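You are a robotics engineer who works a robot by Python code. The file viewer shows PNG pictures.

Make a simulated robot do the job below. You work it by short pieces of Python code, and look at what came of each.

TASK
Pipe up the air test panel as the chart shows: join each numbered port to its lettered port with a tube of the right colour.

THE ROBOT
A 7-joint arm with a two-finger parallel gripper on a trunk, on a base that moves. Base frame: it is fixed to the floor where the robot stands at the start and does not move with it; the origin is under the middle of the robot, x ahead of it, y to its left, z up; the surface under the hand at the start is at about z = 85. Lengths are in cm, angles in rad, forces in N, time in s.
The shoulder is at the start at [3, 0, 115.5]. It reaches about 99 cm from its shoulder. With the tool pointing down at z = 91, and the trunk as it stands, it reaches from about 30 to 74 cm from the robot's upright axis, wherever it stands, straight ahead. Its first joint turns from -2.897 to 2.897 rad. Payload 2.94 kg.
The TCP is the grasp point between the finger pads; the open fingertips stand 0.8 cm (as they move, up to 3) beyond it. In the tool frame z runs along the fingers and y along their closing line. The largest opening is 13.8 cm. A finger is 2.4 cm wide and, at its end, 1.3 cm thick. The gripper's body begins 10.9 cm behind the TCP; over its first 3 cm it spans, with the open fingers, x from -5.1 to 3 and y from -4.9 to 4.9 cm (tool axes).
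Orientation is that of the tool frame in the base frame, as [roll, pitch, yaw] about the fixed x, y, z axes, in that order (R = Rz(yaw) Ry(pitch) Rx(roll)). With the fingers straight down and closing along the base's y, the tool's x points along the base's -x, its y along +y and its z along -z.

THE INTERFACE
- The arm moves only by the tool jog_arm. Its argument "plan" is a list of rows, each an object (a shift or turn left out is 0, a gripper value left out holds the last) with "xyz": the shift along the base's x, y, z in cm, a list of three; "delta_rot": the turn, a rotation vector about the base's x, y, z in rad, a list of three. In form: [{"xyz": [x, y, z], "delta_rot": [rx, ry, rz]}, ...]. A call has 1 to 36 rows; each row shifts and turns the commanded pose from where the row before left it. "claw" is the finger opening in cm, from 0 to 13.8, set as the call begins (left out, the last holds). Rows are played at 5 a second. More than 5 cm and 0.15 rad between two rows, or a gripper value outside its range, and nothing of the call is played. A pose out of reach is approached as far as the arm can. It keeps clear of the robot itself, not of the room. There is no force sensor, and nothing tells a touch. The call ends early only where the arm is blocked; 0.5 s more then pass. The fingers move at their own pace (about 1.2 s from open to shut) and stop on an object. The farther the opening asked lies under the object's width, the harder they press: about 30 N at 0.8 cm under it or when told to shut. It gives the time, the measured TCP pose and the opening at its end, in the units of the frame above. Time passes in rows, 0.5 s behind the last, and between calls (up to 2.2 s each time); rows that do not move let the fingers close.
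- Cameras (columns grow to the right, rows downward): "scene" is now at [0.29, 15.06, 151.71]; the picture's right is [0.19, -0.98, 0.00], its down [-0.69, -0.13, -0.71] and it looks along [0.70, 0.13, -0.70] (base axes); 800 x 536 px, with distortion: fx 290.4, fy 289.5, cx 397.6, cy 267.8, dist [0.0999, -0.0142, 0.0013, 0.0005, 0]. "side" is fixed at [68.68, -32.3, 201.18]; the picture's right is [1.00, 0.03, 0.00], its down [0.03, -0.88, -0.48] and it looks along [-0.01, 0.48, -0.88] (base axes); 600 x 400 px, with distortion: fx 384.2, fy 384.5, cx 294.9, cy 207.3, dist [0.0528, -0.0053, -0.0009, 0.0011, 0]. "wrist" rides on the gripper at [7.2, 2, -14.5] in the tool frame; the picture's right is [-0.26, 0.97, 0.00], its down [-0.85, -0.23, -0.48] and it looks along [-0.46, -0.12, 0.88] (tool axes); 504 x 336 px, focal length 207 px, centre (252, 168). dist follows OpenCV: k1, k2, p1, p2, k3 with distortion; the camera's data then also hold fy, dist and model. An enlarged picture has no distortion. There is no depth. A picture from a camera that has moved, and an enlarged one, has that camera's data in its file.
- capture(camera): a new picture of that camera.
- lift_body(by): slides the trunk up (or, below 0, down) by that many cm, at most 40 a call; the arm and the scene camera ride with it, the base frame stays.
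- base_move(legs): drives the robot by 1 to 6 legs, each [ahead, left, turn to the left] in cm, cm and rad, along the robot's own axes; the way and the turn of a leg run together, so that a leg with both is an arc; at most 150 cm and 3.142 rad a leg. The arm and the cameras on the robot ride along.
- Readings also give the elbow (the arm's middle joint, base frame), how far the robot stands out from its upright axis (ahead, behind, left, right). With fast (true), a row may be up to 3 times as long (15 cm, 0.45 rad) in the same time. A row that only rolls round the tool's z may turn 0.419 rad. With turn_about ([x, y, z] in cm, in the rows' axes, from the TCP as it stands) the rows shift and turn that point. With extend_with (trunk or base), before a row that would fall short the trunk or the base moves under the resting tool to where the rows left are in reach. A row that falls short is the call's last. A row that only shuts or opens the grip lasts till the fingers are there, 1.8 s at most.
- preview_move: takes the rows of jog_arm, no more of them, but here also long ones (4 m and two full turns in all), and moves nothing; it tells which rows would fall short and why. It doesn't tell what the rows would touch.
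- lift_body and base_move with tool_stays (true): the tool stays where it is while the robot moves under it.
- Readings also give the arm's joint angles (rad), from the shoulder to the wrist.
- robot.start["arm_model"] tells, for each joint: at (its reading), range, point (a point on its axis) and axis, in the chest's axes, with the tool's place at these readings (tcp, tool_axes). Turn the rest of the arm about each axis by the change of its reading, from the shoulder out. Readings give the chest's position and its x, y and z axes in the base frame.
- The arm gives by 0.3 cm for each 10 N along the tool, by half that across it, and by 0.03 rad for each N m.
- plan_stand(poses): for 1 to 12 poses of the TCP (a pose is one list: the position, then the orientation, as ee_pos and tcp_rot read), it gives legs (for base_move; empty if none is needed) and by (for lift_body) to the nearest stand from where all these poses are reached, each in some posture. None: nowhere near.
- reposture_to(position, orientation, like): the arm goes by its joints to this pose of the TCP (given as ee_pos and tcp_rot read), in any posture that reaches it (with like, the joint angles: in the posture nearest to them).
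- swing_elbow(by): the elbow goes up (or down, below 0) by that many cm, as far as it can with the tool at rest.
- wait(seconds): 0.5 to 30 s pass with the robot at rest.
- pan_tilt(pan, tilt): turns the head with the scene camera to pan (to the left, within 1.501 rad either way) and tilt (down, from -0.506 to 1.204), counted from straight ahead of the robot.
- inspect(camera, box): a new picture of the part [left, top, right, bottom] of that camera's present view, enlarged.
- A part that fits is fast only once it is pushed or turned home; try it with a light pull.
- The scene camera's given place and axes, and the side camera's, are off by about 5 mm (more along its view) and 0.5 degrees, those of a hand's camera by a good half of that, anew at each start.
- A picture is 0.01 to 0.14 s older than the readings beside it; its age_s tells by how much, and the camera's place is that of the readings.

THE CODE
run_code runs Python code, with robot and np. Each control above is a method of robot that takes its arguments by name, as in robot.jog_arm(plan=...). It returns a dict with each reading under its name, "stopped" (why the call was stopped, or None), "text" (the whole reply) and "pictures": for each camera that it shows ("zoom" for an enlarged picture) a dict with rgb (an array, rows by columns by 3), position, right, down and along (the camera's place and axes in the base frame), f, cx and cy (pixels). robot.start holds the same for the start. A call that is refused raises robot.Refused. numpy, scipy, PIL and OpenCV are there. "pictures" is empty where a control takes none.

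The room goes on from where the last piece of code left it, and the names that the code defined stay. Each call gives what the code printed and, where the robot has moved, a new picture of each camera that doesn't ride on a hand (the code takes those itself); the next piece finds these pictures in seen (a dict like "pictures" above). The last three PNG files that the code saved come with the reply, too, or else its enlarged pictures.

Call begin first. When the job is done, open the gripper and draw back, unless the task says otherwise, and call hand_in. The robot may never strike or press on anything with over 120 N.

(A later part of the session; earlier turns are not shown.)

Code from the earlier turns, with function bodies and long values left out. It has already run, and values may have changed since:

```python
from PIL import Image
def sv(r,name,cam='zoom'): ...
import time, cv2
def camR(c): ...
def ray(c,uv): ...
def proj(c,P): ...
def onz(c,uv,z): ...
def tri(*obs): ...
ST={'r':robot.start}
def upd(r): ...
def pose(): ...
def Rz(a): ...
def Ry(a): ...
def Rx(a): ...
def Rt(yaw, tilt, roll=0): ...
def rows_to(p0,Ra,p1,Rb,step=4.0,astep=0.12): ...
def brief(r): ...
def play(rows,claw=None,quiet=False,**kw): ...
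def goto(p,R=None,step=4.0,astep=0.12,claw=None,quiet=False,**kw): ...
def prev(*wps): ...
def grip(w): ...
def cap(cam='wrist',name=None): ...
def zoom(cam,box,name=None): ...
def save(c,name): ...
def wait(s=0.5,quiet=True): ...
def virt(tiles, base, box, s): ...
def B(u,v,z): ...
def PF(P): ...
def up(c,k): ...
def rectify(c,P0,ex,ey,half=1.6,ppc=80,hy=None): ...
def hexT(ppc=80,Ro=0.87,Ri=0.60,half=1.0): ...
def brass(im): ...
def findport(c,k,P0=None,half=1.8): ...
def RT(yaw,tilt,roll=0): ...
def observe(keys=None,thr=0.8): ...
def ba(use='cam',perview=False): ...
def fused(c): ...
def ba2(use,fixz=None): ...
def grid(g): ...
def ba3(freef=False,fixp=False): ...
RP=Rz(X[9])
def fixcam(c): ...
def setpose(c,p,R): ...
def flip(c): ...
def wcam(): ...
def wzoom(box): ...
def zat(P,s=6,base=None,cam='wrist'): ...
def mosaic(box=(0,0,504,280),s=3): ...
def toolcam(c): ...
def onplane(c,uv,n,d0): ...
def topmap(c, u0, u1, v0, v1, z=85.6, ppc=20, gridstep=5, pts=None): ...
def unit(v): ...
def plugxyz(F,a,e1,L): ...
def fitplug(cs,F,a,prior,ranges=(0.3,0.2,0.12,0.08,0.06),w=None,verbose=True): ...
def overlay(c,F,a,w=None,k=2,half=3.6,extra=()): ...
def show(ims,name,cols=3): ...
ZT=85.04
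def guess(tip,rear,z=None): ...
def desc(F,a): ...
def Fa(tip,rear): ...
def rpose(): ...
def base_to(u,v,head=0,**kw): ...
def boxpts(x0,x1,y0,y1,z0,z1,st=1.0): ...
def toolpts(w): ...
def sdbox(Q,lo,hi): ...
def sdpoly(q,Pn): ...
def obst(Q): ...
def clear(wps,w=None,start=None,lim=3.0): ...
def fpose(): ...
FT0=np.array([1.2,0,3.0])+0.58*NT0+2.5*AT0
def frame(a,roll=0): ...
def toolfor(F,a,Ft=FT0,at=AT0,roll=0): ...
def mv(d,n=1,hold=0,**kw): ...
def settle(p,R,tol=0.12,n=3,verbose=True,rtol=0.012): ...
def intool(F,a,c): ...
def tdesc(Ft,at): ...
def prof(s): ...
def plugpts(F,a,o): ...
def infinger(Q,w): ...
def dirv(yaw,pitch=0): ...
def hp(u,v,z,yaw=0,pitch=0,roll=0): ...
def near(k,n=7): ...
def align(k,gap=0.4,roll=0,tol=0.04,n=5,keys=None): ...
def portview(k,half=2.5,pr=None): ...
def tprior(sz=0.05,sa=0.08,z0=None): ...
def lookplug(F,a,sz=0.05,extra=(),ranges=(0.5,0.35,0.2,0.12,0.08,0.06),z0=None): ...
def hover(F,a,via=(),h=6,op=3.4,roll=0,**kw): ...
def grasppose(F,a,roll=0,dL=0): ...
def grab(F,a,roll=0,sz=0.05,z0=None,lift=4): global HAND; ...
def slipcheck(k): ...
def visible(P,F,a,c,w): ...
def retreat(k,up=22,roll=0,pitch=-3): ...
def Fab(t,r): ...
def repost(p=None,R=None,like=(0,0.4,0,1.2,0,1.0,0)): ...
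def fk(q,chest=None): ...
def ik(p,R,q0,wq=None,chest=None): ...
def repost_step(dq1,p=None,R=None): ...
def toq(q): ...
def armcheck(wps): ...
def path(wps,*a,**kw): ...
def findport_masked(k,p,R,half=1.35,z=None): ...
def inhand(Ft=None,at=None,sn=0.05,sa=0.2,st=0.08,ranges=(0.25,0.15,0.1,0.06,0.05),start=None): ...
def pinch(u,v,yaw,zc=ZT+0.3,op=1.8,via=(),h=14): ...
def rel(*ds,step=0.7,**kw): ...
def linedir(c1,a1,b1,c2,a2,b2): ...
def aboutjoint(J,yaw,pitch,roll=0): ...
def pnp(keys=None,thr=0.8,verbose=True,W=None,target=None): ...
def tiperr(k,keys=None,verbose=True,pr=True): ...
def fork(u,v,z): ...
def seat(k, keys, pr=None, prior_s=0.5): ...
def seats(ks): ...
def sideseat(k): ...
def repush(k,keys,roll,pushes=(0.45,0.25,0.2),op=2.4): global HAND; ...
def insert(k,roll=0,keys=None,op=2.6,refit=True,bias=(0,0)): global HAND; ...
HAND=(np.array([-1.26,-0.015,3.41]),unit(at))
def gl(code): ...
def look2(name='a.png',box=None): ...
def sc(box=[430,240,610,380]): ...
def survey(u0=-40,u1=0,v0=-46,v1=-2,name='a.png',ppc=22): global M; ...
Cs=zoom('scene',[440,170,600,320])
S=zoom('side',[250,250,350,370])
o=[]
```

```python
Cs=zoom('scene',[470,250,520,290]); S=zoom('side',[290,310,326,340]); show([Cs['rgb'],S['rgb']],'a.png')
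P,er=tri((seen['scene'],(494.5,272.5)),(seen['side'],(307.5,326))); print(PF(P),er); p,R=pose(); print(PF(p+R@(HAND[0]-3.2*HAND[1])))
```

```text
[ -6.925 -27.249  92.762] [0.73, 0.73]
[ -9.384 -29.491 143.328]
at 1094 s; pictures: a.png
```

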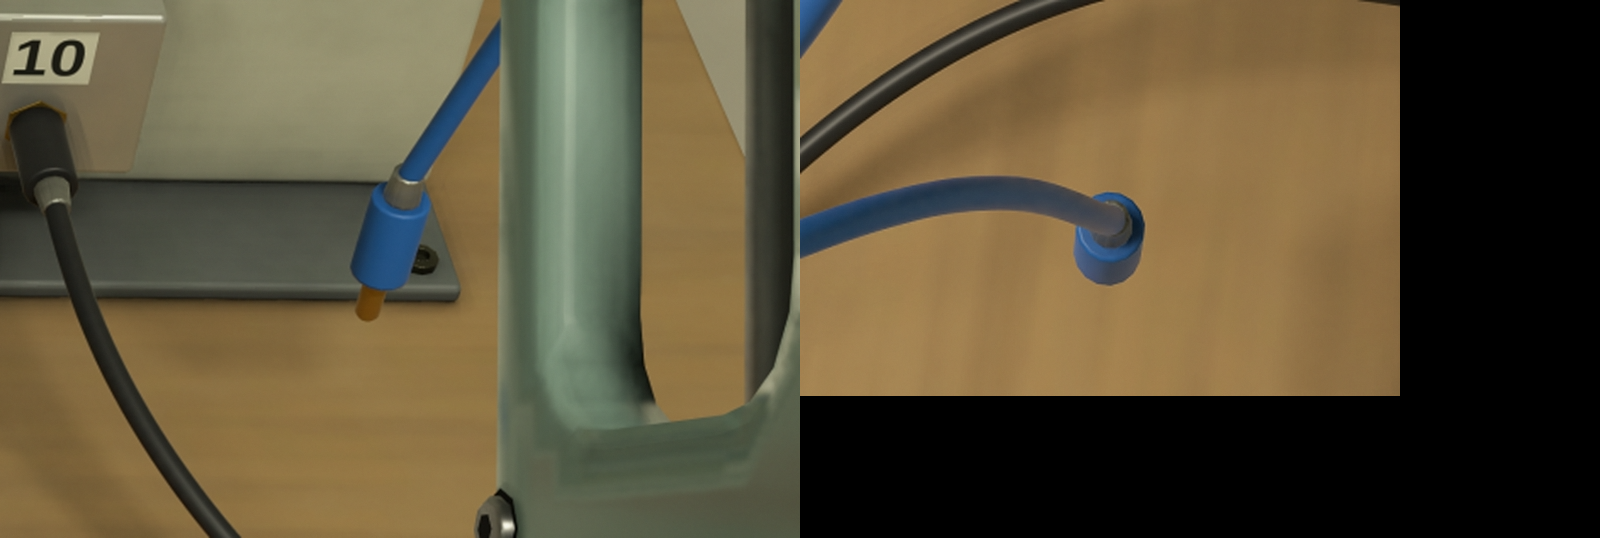

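```python
path([hp(-8,-33,141,-30,22),hp(-8,-33,137.6,-25,22)],step=1.2,astep=0.08,quiet=True,check=0.5); wait(2)
BS=[250,220,370,370]; o=[zoom('side',BS)['rgb']]
path([hp(-8.3,-30,136.3,-25,22),hp(-9,-24,133.8,-25,22)],step=1.5,quiet=True,check=0.5); wait(0.5); o.append(zoom('side',BS)['rgb'])
path([hp(-10,-18,129.5,-25,20)],step=1.5,quiet=True,check=0.5); wait(0.5); o.append(zoom('side',BS)['rgb'])
path([hp(-10,-12,122,-22,15)],step=1.5,quiet=True,check=0.5); wait(0.5); o.append(zoom('side',BS)['rgb']); show(o,'a.png',2)
```

```text
clear: {}
arm: min q2 0.19 forearm-chart 9.0
clear: {}
arm: min q2 0.19 forearm-chart 9.0
clear: {}
clear: {}
at 1108 s; pictures: scene, side, a.png
```

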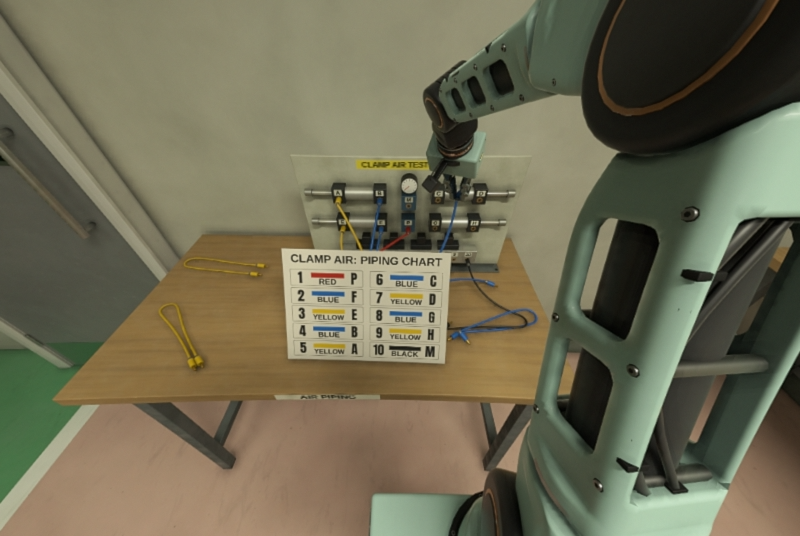

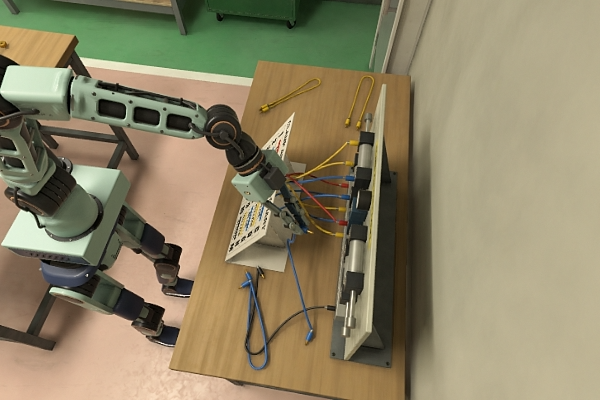

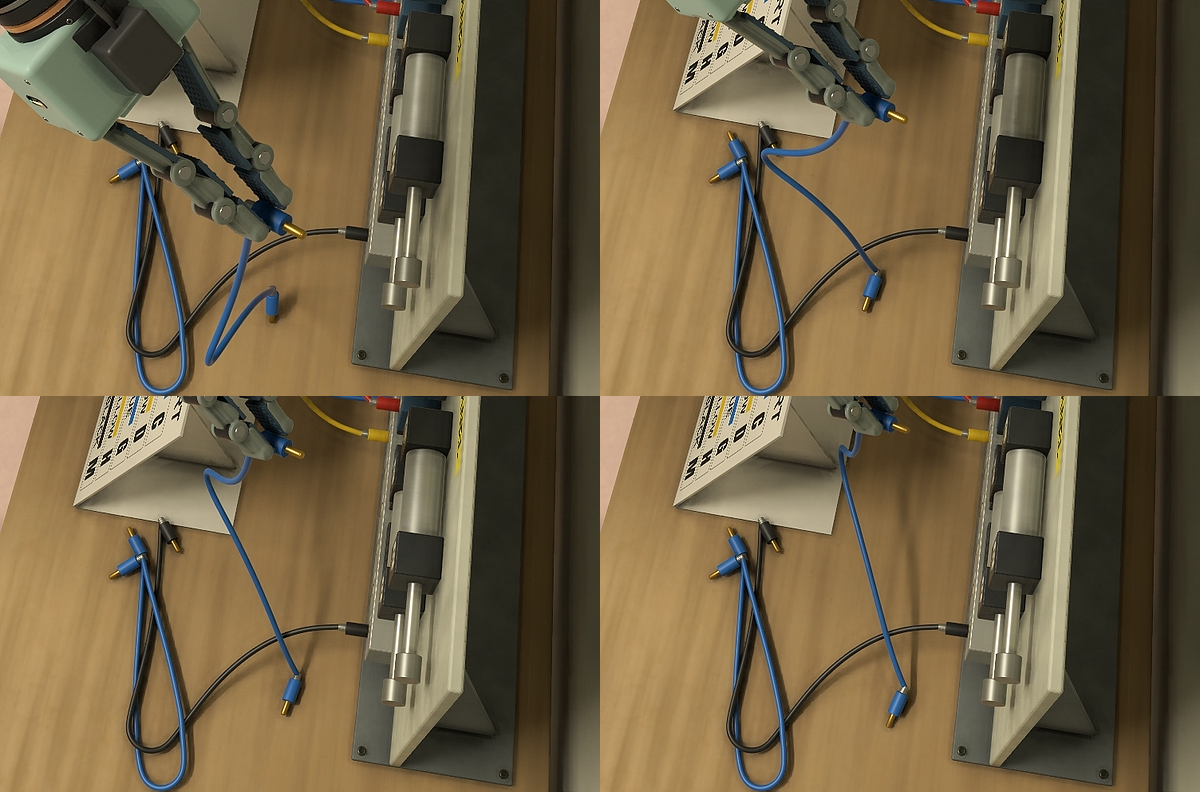

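```python
o=[]
path([hp(-5.5,-10,115,-10,6,12),hp(-3.2,-9.5,108,0,0,22)],step=1.2,quiet=True,check=0.3); wait(0.5); o+=[zoom('side',BS)['rgb'],flip(wcam())['rgb']]
path([hp(-2.6,-8,104,0,-4,25),hp(-2.3,-5,97,0,-5,25)],step=1.0,quiet=True,check=0.3); wait(0.5); o+=[zoom('side',BS)['rgb'],flip(wcam())['rgb']]; show(o,'a.png',2)
```

```text
clear: {}
clear: {}
at 1115 s; pictures: scene, side, a.png
```

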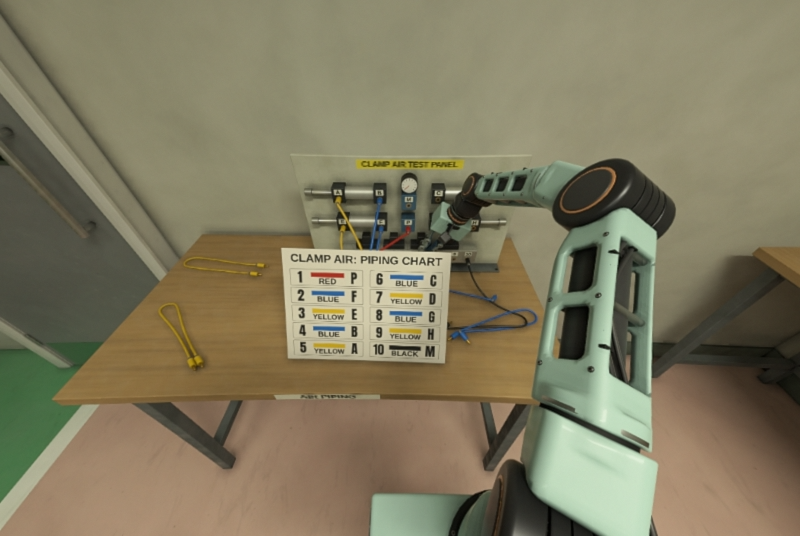

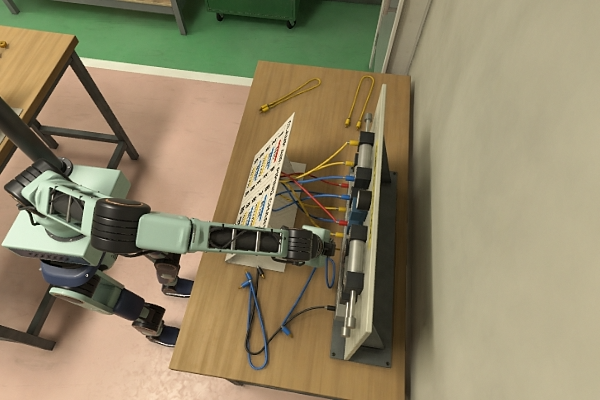

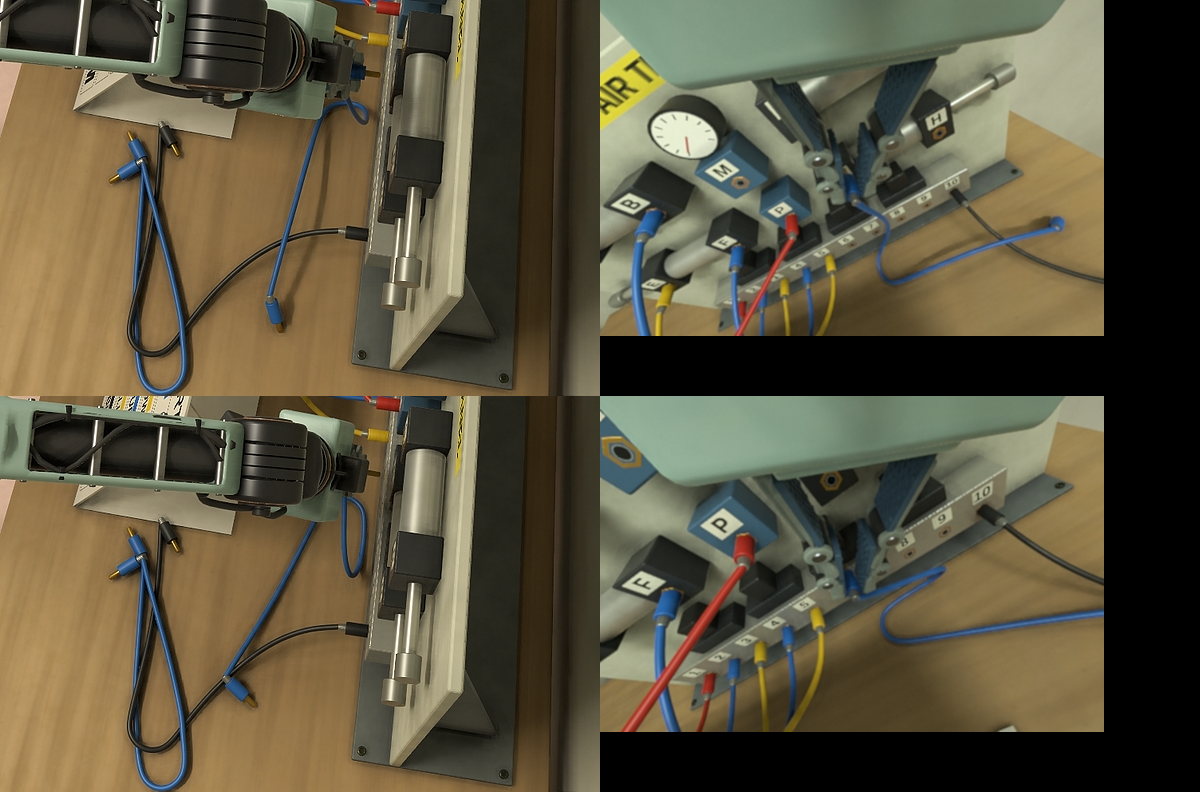

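```python
o=[]
path([hp(-2.6,-8,104,0,-4,25),hp(-4,-10,112,0,0,22),hp(-9,-13,120,0,10,22)],step=1.5,quiet=True,check=0.3); wait(0.5); o+=[zoom('side',BS)['rgb']]
path([hp(-17,-15,119,0,12,25)],step=1.2,quiet=True,check=0.8); wait(0.5); o+=[zoom('side',BS)['rgb'],flip(wcam())['rgb']]; show(o,'a.png',2); print(ST['r']['joint angles'])
```

```text
clear: {}
arm: min q2 0.22 forearm-chart 9.0
clear: {}
[1.368, 0.492, 1.236, 1.89, 0.14, 0.621, -0.323]
at 1126 s; pictures: scene, side, a.png
```

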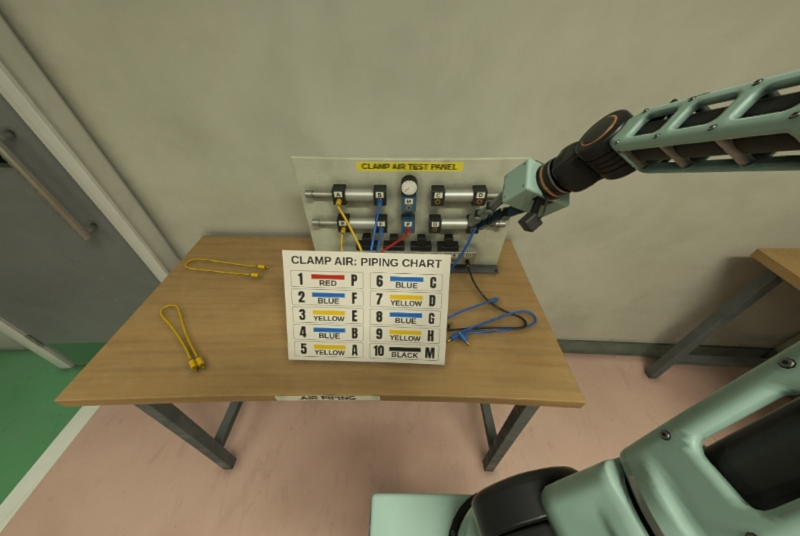

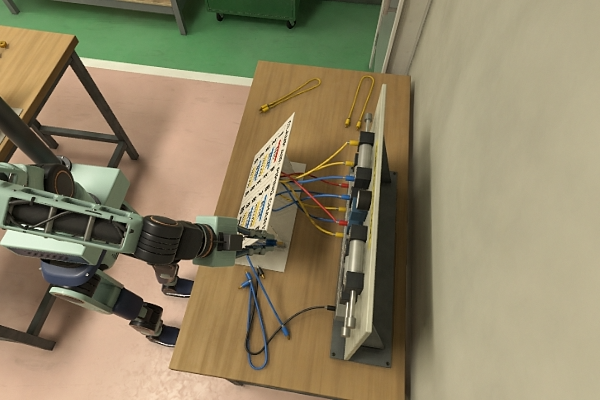

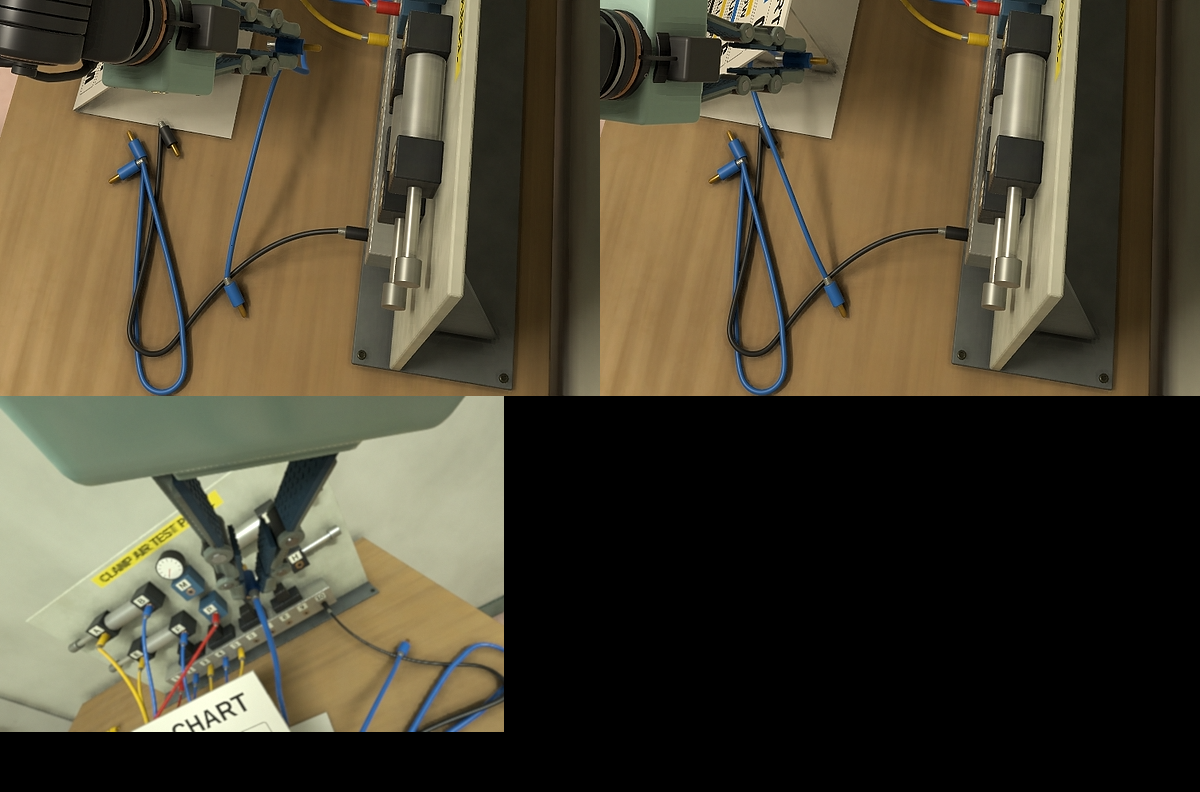

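```python
o=[]
path([hp(-15,-15.5,111,0,6,25),hp(-11,-14.5,104,0,0,25)],step=1.2,quiet=True,check=0.8); wait(0.5); o+=[zoom('side',BS)['rgb'],flip(wcam())['rgb']]; print(ST['r']['joint angles'])
path([hp(-5,-11,98.5,0,-2,25),hp(-2.6,-6,95,0,-2,25)],step=1.0,quiet=True,check=0.5); wait(1.5); o+=[zoom('side',BS)['rgb'],flip(wcam())['rgb']]; show(o,'a.png',2); print(ST['r']['joint angles'])
```

```text
clear: {}
[0.843, 0.792, 0.787, 1.635, -0.068, 0.628, -0.14]
clear: {'cam-chart': (0.29, 1)}
Traceback (most recent call last):
  File "code155", line 3, in <module>
    path([hp(-5,-11,98.5,0,-2,25),hp(-2.6,-6,95,0,-2,25)],step=1.0,quiet=True,check=0.5); wait(1.5); o+=[zoom('side',BS)['rgb'],flip(wcam())['rgb']]; show(o,'a.png',2); print(ST['r']['joint angles'])
    ~~~~^^^^^^^^^^^^^^^^^^^^^^^^^^^^^^^^^^^^^^^^^^^^^^^^^^^^^^^^^^^^^^^^^^^^^^^^^^^^^^^^
  File "code63", line 17, in path
    return _path(wps,*a,**kw)
  File "code38", line 3, in path
    if check is not None and clear(wps,claw,lim=2.0)<check: raise RuntimeError('too close')
                                                            ^^^^^^^^^^^^^^^^^^^^^^^^^^^^^^^
RuntimeError: too close
at 1129 s; pictures: scene, side, 3683_zoom.png
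```

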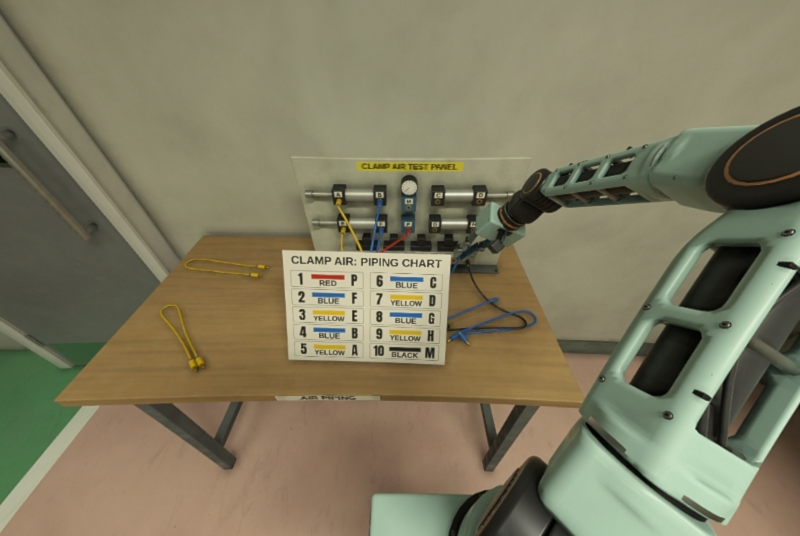

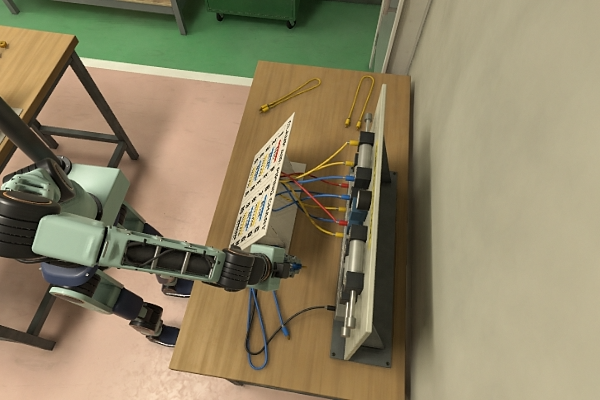

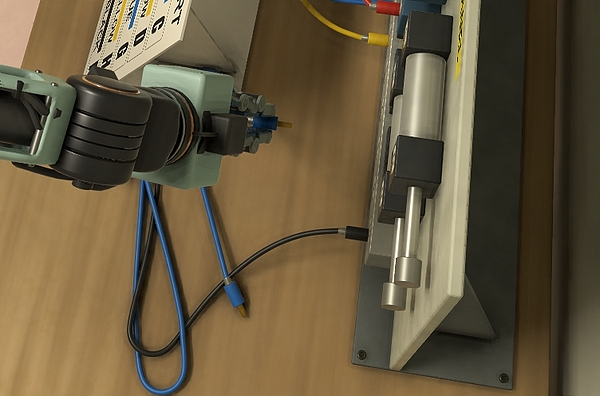

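```python
o=[]
path([hp(-5,-13,97.5,0,-2,25),hp(-2.6,-10,95,0,-3,25),hp(-2.3,-4.5,93.5,0,-2,25)],step=1.0,quiet=True,check=0.8); wait(1.5); o+=[zoom('side',BS)['rgb'],flip(wcam())['rgb']]
path([hp(-2.2,-2.3,91.3,0,0,25)],step=0.8,quiet=True,check=0.3); wait(1.5); o+=[zoom('side',BS)['rgb'],flip(wcam())['rgb']]; show(o,'a.png',2); print(ST['r']['joint angles']); pnp();
```

```text
clear: {'cam-chart': (0.84, 2)}
clear: {'cam-chart': (1.31, 0)}
[0.433, 1.108, 0.618, 1.34, -0.164, 0.478, 0.035]
pnp ['8', '9'] d(uvz) [ 0.     0.074 -0.025] rms 0.02
at 1138 s; pictures: scene, side, a.png
```

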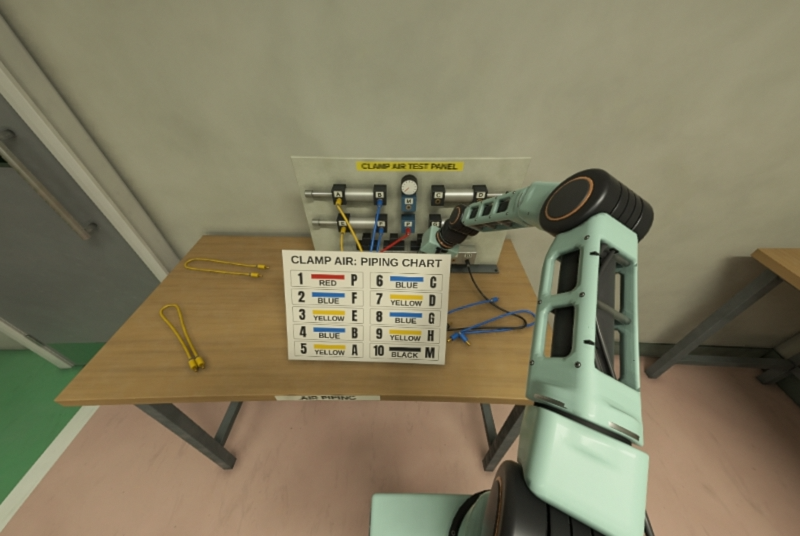

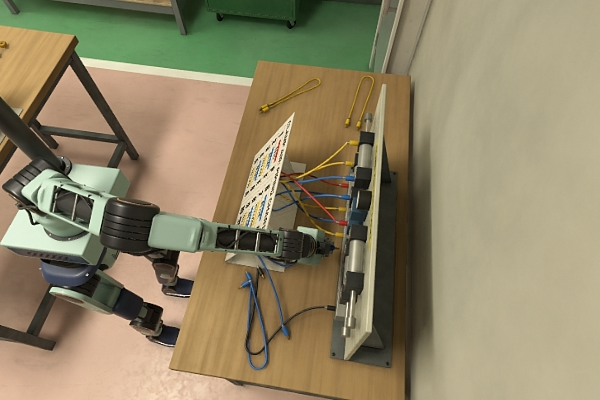

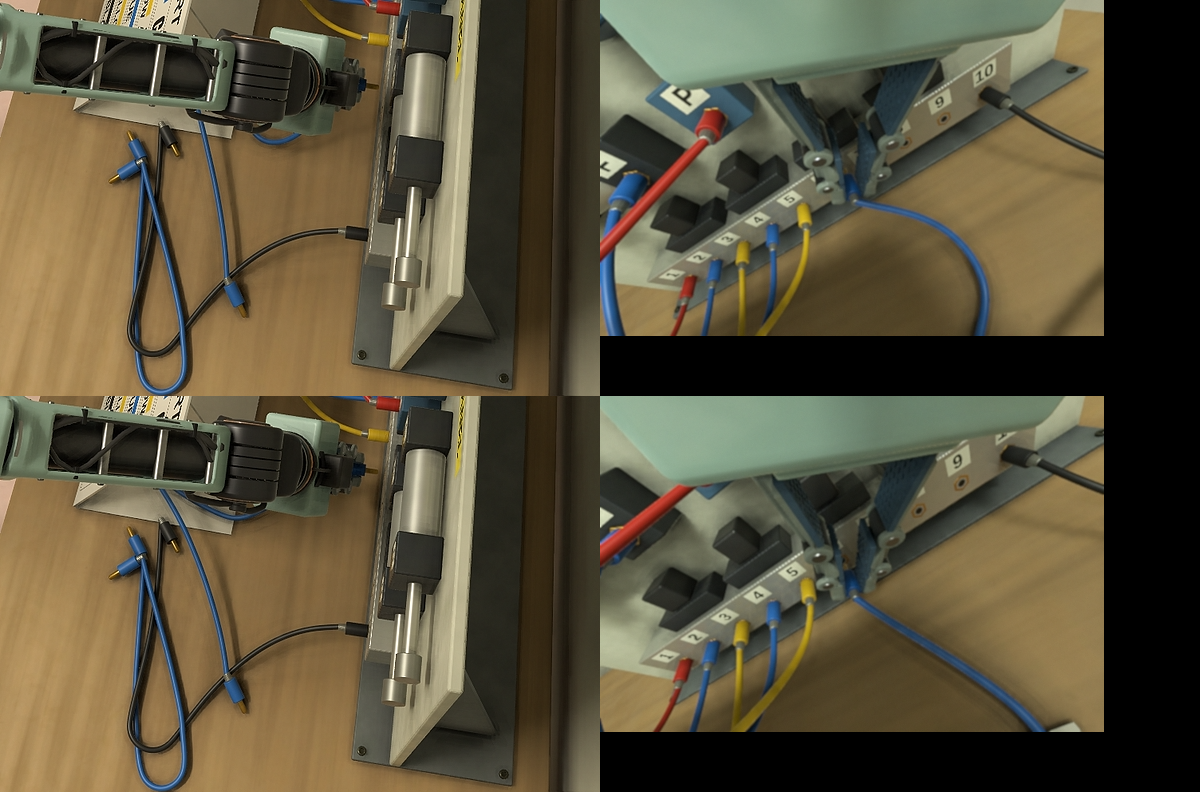

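```python
p,R=pose(); J=PF(p+R@(HAND[0]-3.2*HAND[1])); print(J)
wa=[aboutjoint(J+[0,0,-0.3],18,0,25),aboutjoint(J+[0,0,-0.8],32,12,25)]
print(clear(wa))
z=zat(B(*J),4); s=zat(B(*J),10,cam='side'); show([z['rgb'],s['rgb']],'a.png')
```

```text
[-5.513 -2.476 91.354]
clear: {'tip-panel': (1.81, 1), 'tip-plugs': (1.42, 1), 'fing2-panel': (1.6, 1), 'cam-chart': (1.83, 0), 'body-panel': (0.9, 0), 'fing-panel': (1.56, 1)}
0.9
at 1138 s; pictures: a.png
```

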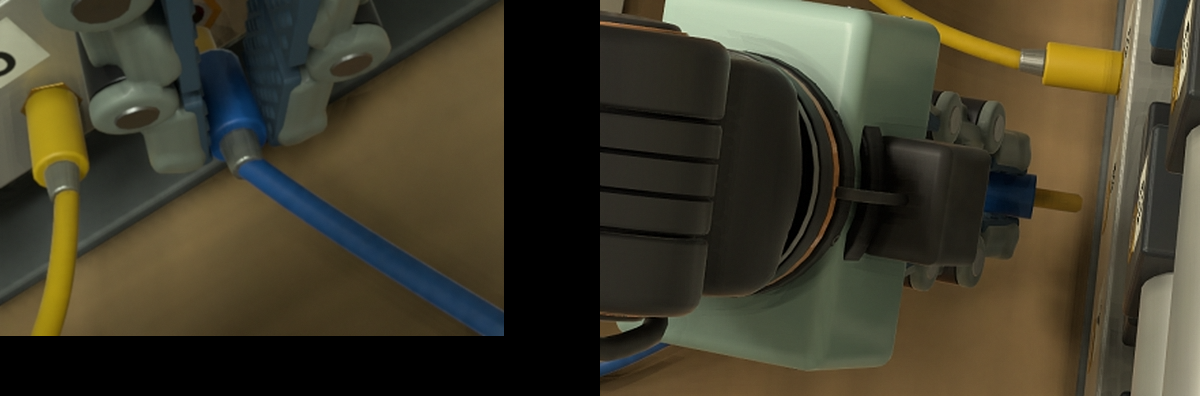

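```python
wa=[aboutjoint(J+[-0.3,-1,-0.3],16,8,25),aboutjoint(J+[-0.3,-1,-0.8],31,18,25)]
path(wa,step=0.8,astep=0.08,quiet=True,check=0.6); wait(2.5); p,R=pose(); z1=zat(p+R@(HAND[0]-3.2*HAND[1]),3)
path([wa[0],hp(-2.2,-2.3,91.3,0,0,25)],step=0.8,astep=0.06,quiet=True,check=0.6); wait(1); p,R=pose(); z2=zat(p+R@(HAND[0]-3.2*HAND[1]),3)
Ft,at,z=inhand(*ST['prior'],sn=0.3,sa=0.4,start=HAND); Ft,at,z=inhand(*ST['prior'],start=HAND)
show([z1['rgb'],z2['rgb'],overlay(z,Ft,at,half=2.5)],'a.png')
```

```text
clear: {'cam-chart': (1.5, 0)}
clear: {'cam-chart': (1.56, 1)}
fit n 50 med err 0.008 out 1 sd [0.052 0.016 0.108 0.008 0.009]
Ft [-1.29  0.01  3.61] tilt 19.4 yaw 0.7 tip [-2.61  0.02  4.08]
fit n 50 med err 0.011 out 1 sd [0.027 0.011 0.052 0.007 0.008]
Ft [-1.17  0.04  3.34] tilt 20.2 yaw 0.6 tip [-2.49  0.06  3.83]
at 1147 s; pictures: scene, side, a.png
```

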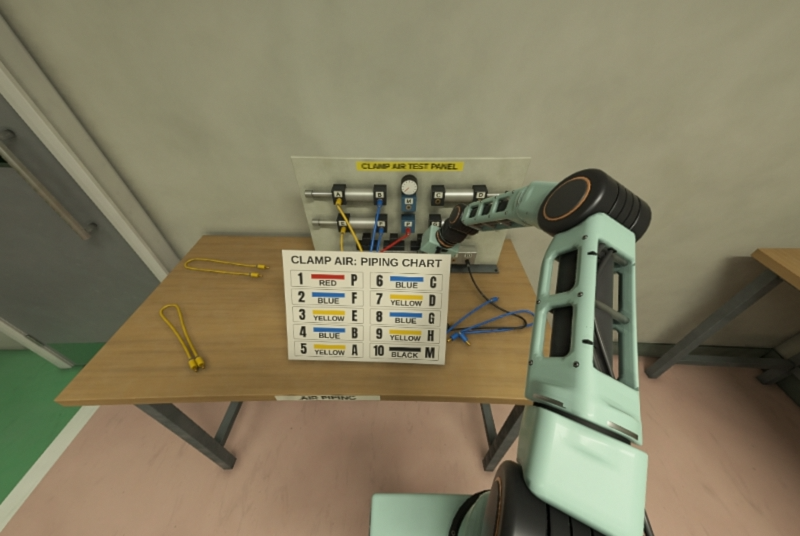

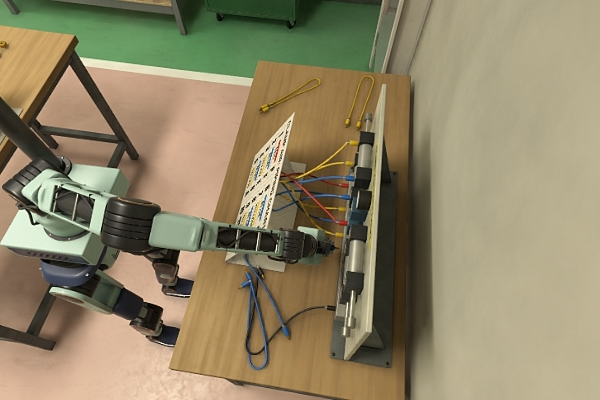

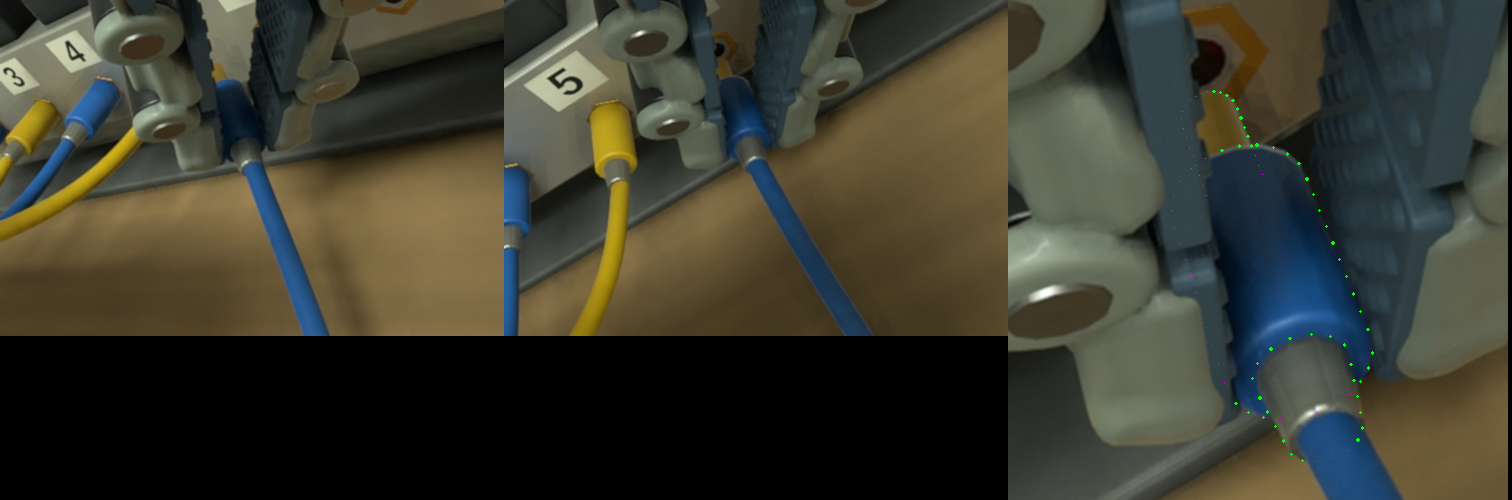

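```python
e,p,R=tiperr('6',['7','8','9'])
s=zat(B(-1.5,0,91.2),16,cam='side'); im=cv2.resize(s['rgb'],None,fx=2,fy=2,interpolation=cv2.INTER_CUBIC)
Fh=p+R@HAND[0]; ah=R@HAND[1]; l=RP[:,1]
for P in [Fh+1.4*ah,Fh+0.7*l,Fh-0.7*l,B(0,3.0,91.14),B(0,1.6,91.14),B(-2.4,3.0,91.14),B(-2.4,1.6,91.14),B(-3.2,2.3,91.14)]:
    x,y=proj(s,P); cv2.drawMarker(im,(int(round(2*x+0.5)),int(round(2*y+0.5))),(0,255,0),cv2.MARKER_CROSS,10,1)
Image.fromarray(im).save('a.png'); print(s['f']/np.linalg.norm(Fh-s['position'])*2)
```

```text
pnp ['8', '9', '6'] d(uvz) [ 0.043 -0.104 -0.025] rms 0.5
  tip [-0.87 -0.    0.16] y0.6 p-0.0 n 399.61422309425345
at 1147 s; pictures: a.png
```

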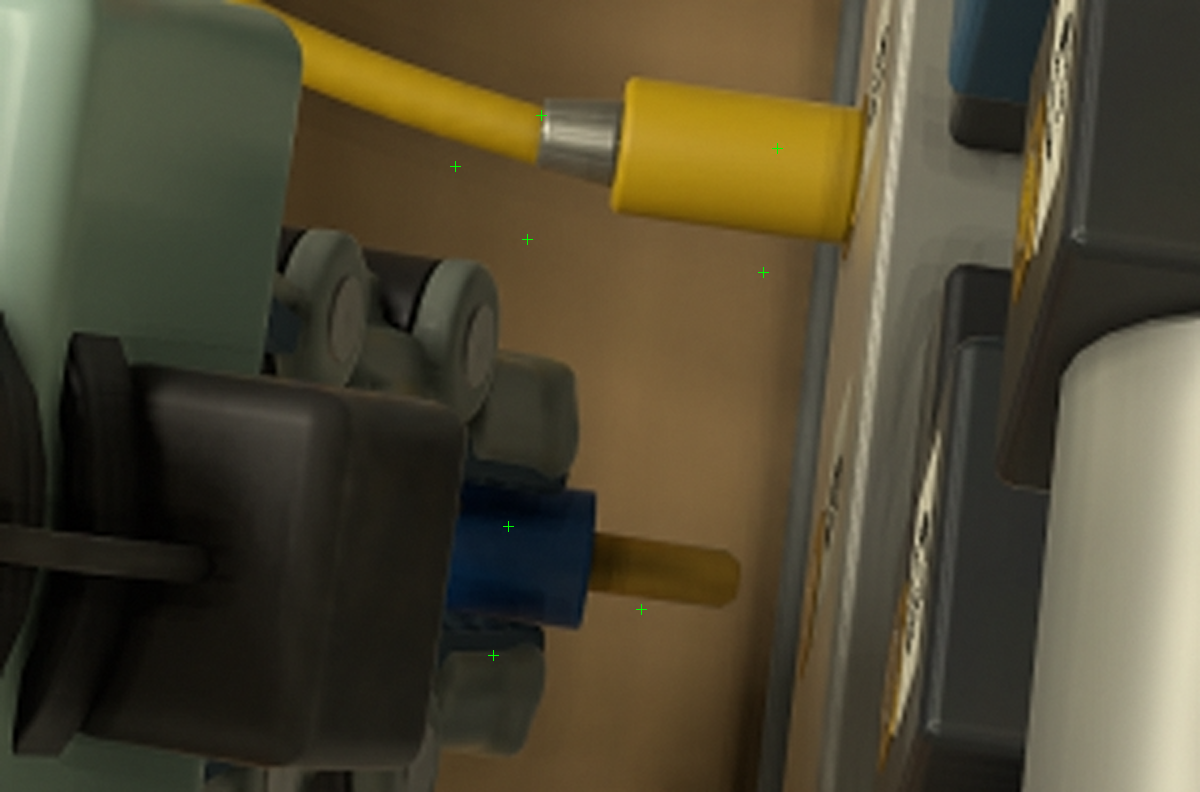

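```python
insert('6',25,keys=['7','8','9'],op=2.4)
```

```text
fit n 50 med err 0.009 out 1 sd [0.027 0.01  0.052 0.007 0.007]
Ft [-1.17  0.04  3.34] tilt 20.1 yaw 0.7 tip [-2.49  0.06  3.82]
  tip [-0.37 -0.03 -0.01] y0.4 p-0.1 n 3 tries 1 port seen at [ 0.    0.01 -0.  ] 0.98
  tip [ 0.07 -0.06  0.03] y0.4 p-0.1 n 3   lag -0.14
  tip [ 0.25 -0.02  0.1 ] y0.4 p-0.1 n 2   lag -0.02
  tip [0.37 0.   0.02] y0.4 p-0.3 n 2   lag 0.16
  tip [ 0.78  0.03 -0.01] y0.6 p-0.4 n 2   lag 0.32 slip 0.09
  tip [ 0.93  0.07 -0.09] y0.8 p-0.9 n 2   lag 0.62 slip 0.10
  tip [ 1.31  0.08 -0.05] y0.9 p-1.0 n 2   lag 0.59 slip 0.09
  tip [ 1.37  0.05 -0.06] y0.8 p-0.9 n 2   lag 0.78 slip 0.09
  tip [1.37 0.01 0.01] y0.2 p0.2 n 2   pull test: moved 0.00
seat 6 F [ 0.07 -2.29 91.12] yaw -0.3 pitch 2.4
PLUGGED ['1', '10', '2', '3', '4', '5', '6', 'A', 'B', 'E', 'F', 'P']
at 1155 s; pictures: scene, side, a.png
```

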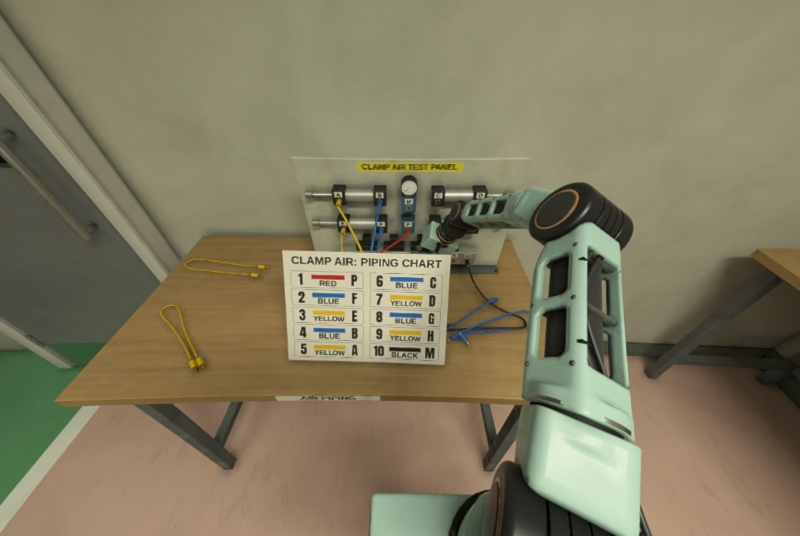

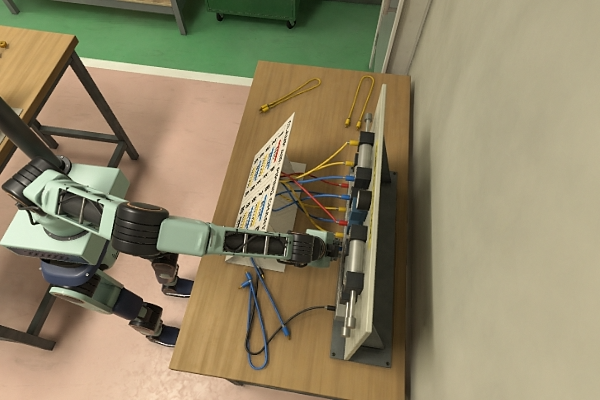

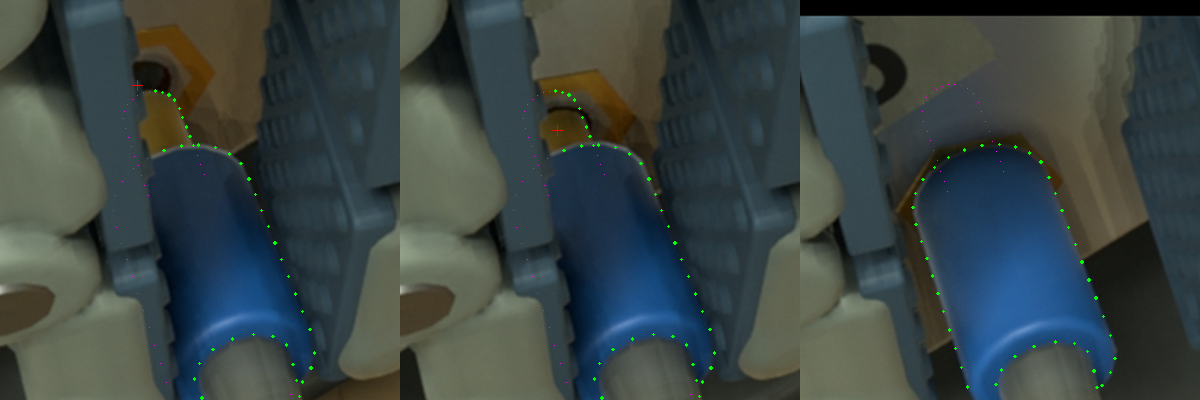

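```python
retreat('6',up=18,roll=25,pitch=-4)
path([(B(-9,-20,113),RT(-10,8)),(B(-12,-23,106),RT(-20,5))],quiet=True,check=0.5); wait(0.5); print(ST['r']['joint angles'])
grip(13.8); survey(-36,0,-44,0)
```

```text
clear: {'tip-panel': (1.24, 0)}
clear: {}
[0.412, 0.812, 0.356, 1.267, -0.318, 1.028, 0.353]
t 1161.6 p [66.54, -5.53, 105.52] rot [3.14, 0.087, 2.664] g 13.77 q [0.412, 0.812, 0.356, 1.267, -0.318, 1.028, 0.353] el [32.08, 1.23, 145.11]
at 1162 s; pictures: scene, side, a.png
```

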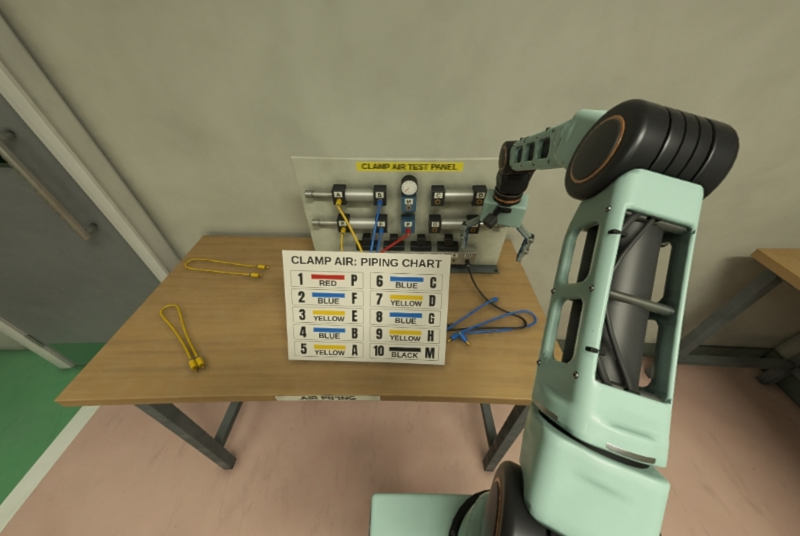

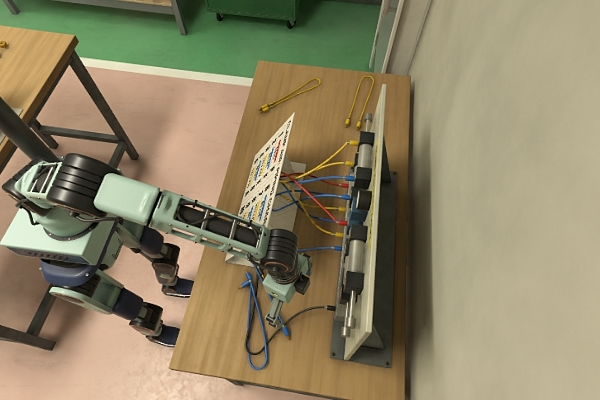

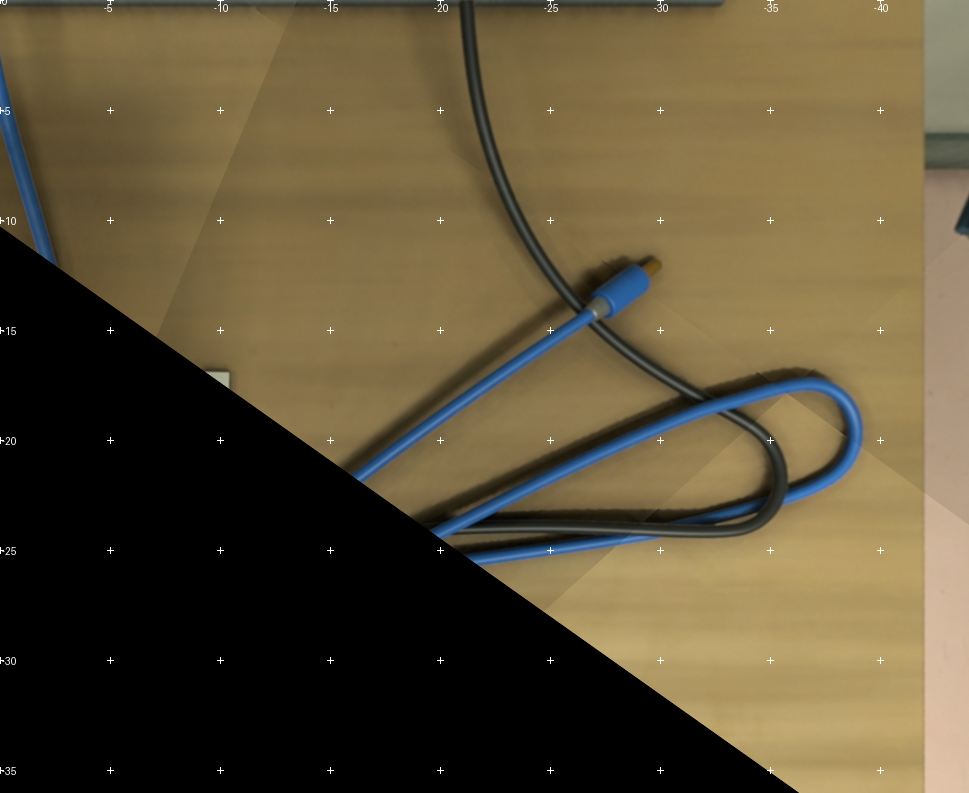

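```python
t=B(-12.0,-29.9,85.4); r_=B(-14.5,-26.8,87.0); F,a=Fab(t,r_)
zA=zat(F-0.9*a,6); zA['w']=13.8
Fh,ah=Fa((-12,-29.9),(-14.3,-26.9)); p,R=toolfor(Fh,ah)
path([(p+[0,0,14],R),(p+[0,0,7],R)],claw=3.0,quiet=True,check=0.5); wait(0.5)
zB=zat(F-0.9*a,6); zB['w']=3.0
pr=lambda F,a: np.array([((F+1.25*a)[2]-ZT-0.28)/0.08])
F,a=fitplug([zA,zB],F,a,pr,(0.5,0.35,0.2,0.12,0.08,0.06)); print(desc(F,a)); show([overlay(zA,F,a),overlay(zB,F,a),flip(wcam())['rgb']],'a.png')
```

```text
clear: {'cam-chart': (1.53, 1)}
fit n 150 med err 0.005 out 2 sd [0.007 0.013 0.027 0.003 0.004]
F [-12.68 -28.84  85.79] yaw -53.5 pitch -19.3
at 1164 s; pictures: scene, side, a.png
```

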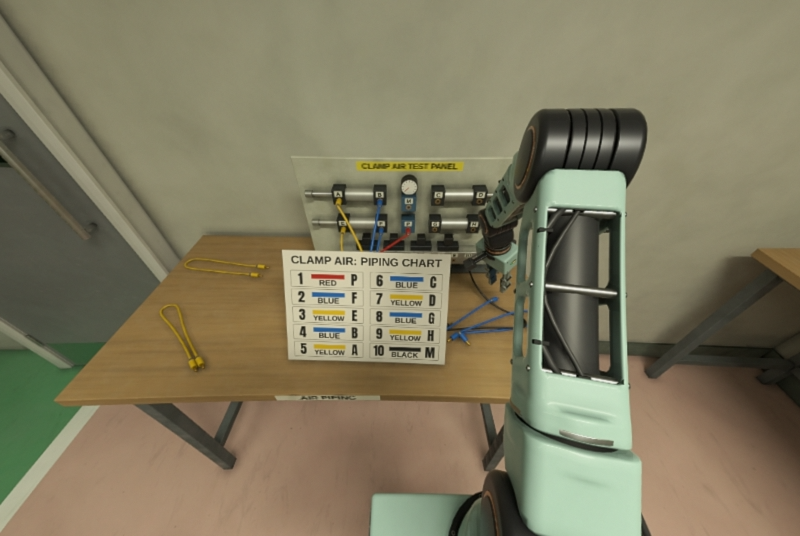

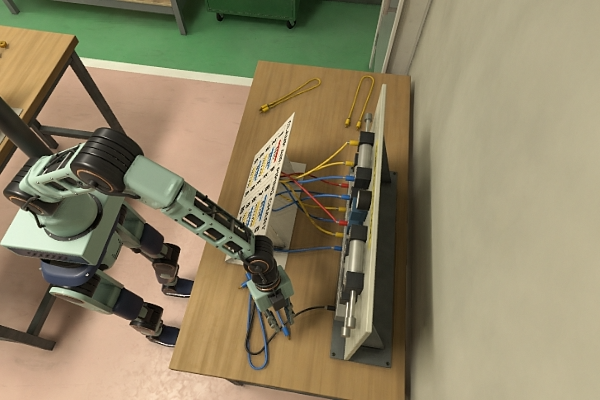

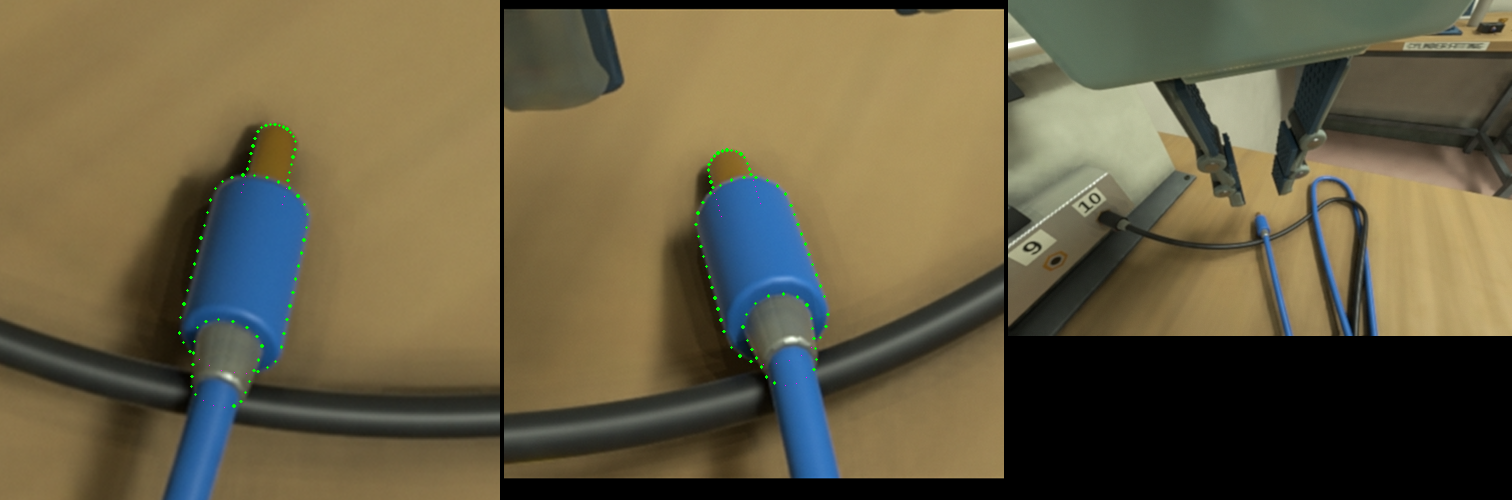

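```python
def grab2(F,a,pr,lift=4,fwd=0.5,extra=(),dL=-0.08):
    global HAND
    ah=unit(a*[1,1,0]); p,R=grasppose(F,a,dL=dL)
    path([(p+[0,0,4]+fwd*ah,R),(p+[0,0,1.8]+fwd*ah,R)],step=1.5,quiet=True,check=None); settle(p+[0,0,1.8]+fwd*ah,R,verbose=False)
    z1=zat(F-0.9*a,6); z1['w']=ST['r']['grip_width']; F,a=fitplug([z1],F,a,pr,(0.25,0.15,0.1,0.06)); print(desc(F,a)); o=[overlay(z1,F,a)]
    p,R=grasppose(F,a,dL=dL); path([(p+[0,0,0.1]+fwd*ah,R),(p+[0,0,0.05],R)],step=0.5,quiet=True,check=None); settle(p,R,tol=0.1,verbose=False)
    z2=zat(F-0.9*a,6); z2['w']=ST['r']['grip_width']; F,a=fitplug([z2],F,a,pr,(0.25,0.15,0.1,0.06)); print(desc(F,a)); Ft,at=intool(F,a,z2); print('   before closing',tdesc(Ft,at)); o.append(overlay(z2,F,a))
    if abs(Ft[1])>0.35 or np.linalg.norm(Ft-FT0)>0.5: show(o,'a.png'); raise RuntimeError('not centred')
    r=play([{'xyz':[0,0,0]}],claw=0,quiet=True); print('   grip',r['grip_width'])
    if not 1.25<r['grip_width']<1.5: show(o,'a.png'); raise RuntimeError('bad grip')
    mv((0,0,lift),3,1); Ft[1]=0; at[1]=0; ST['prior']=(Ft,unit(at))
    Ft,at,z=inhand(*ST['prior']); HAND=(Ft,at); o.append(overlay(z,Ft,at,half=2.5)); show(o,'a.png')
prT=lambda F,a: np.array([((F+1.25*a)[2]-ZT-0.32)/0.04])
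grab2(F,a,prT)
```

```text
fit n 77 med err 0.009 out 0 sd [0.009 0.02  0.04  0.004 0.007]
F [-12.66 -28.73  85.76] yaw -53.4 pitch -19.0
fit n 77 med err 0.005 out 1 sd [0.009 0.022 0.04  0.004 0.006]
F [-12.59 -28.8   85.78] yaw -53.4 pitch -19.5
   before closing Ft [-1.5  -0.01  3.28] tilt 20.2 yaw 0.1
   grip 1.37
fit n 50 med err 0.008 out 1 sd [0.029 0.011 0.053 0.007 0.007]
Ft [-1.51  0.01  3.31] tilt 20.1 yaw -0.0 tip [-2.83  0.01  3.8 ]
at 1171 s; pictures: scene, side, a.png
```

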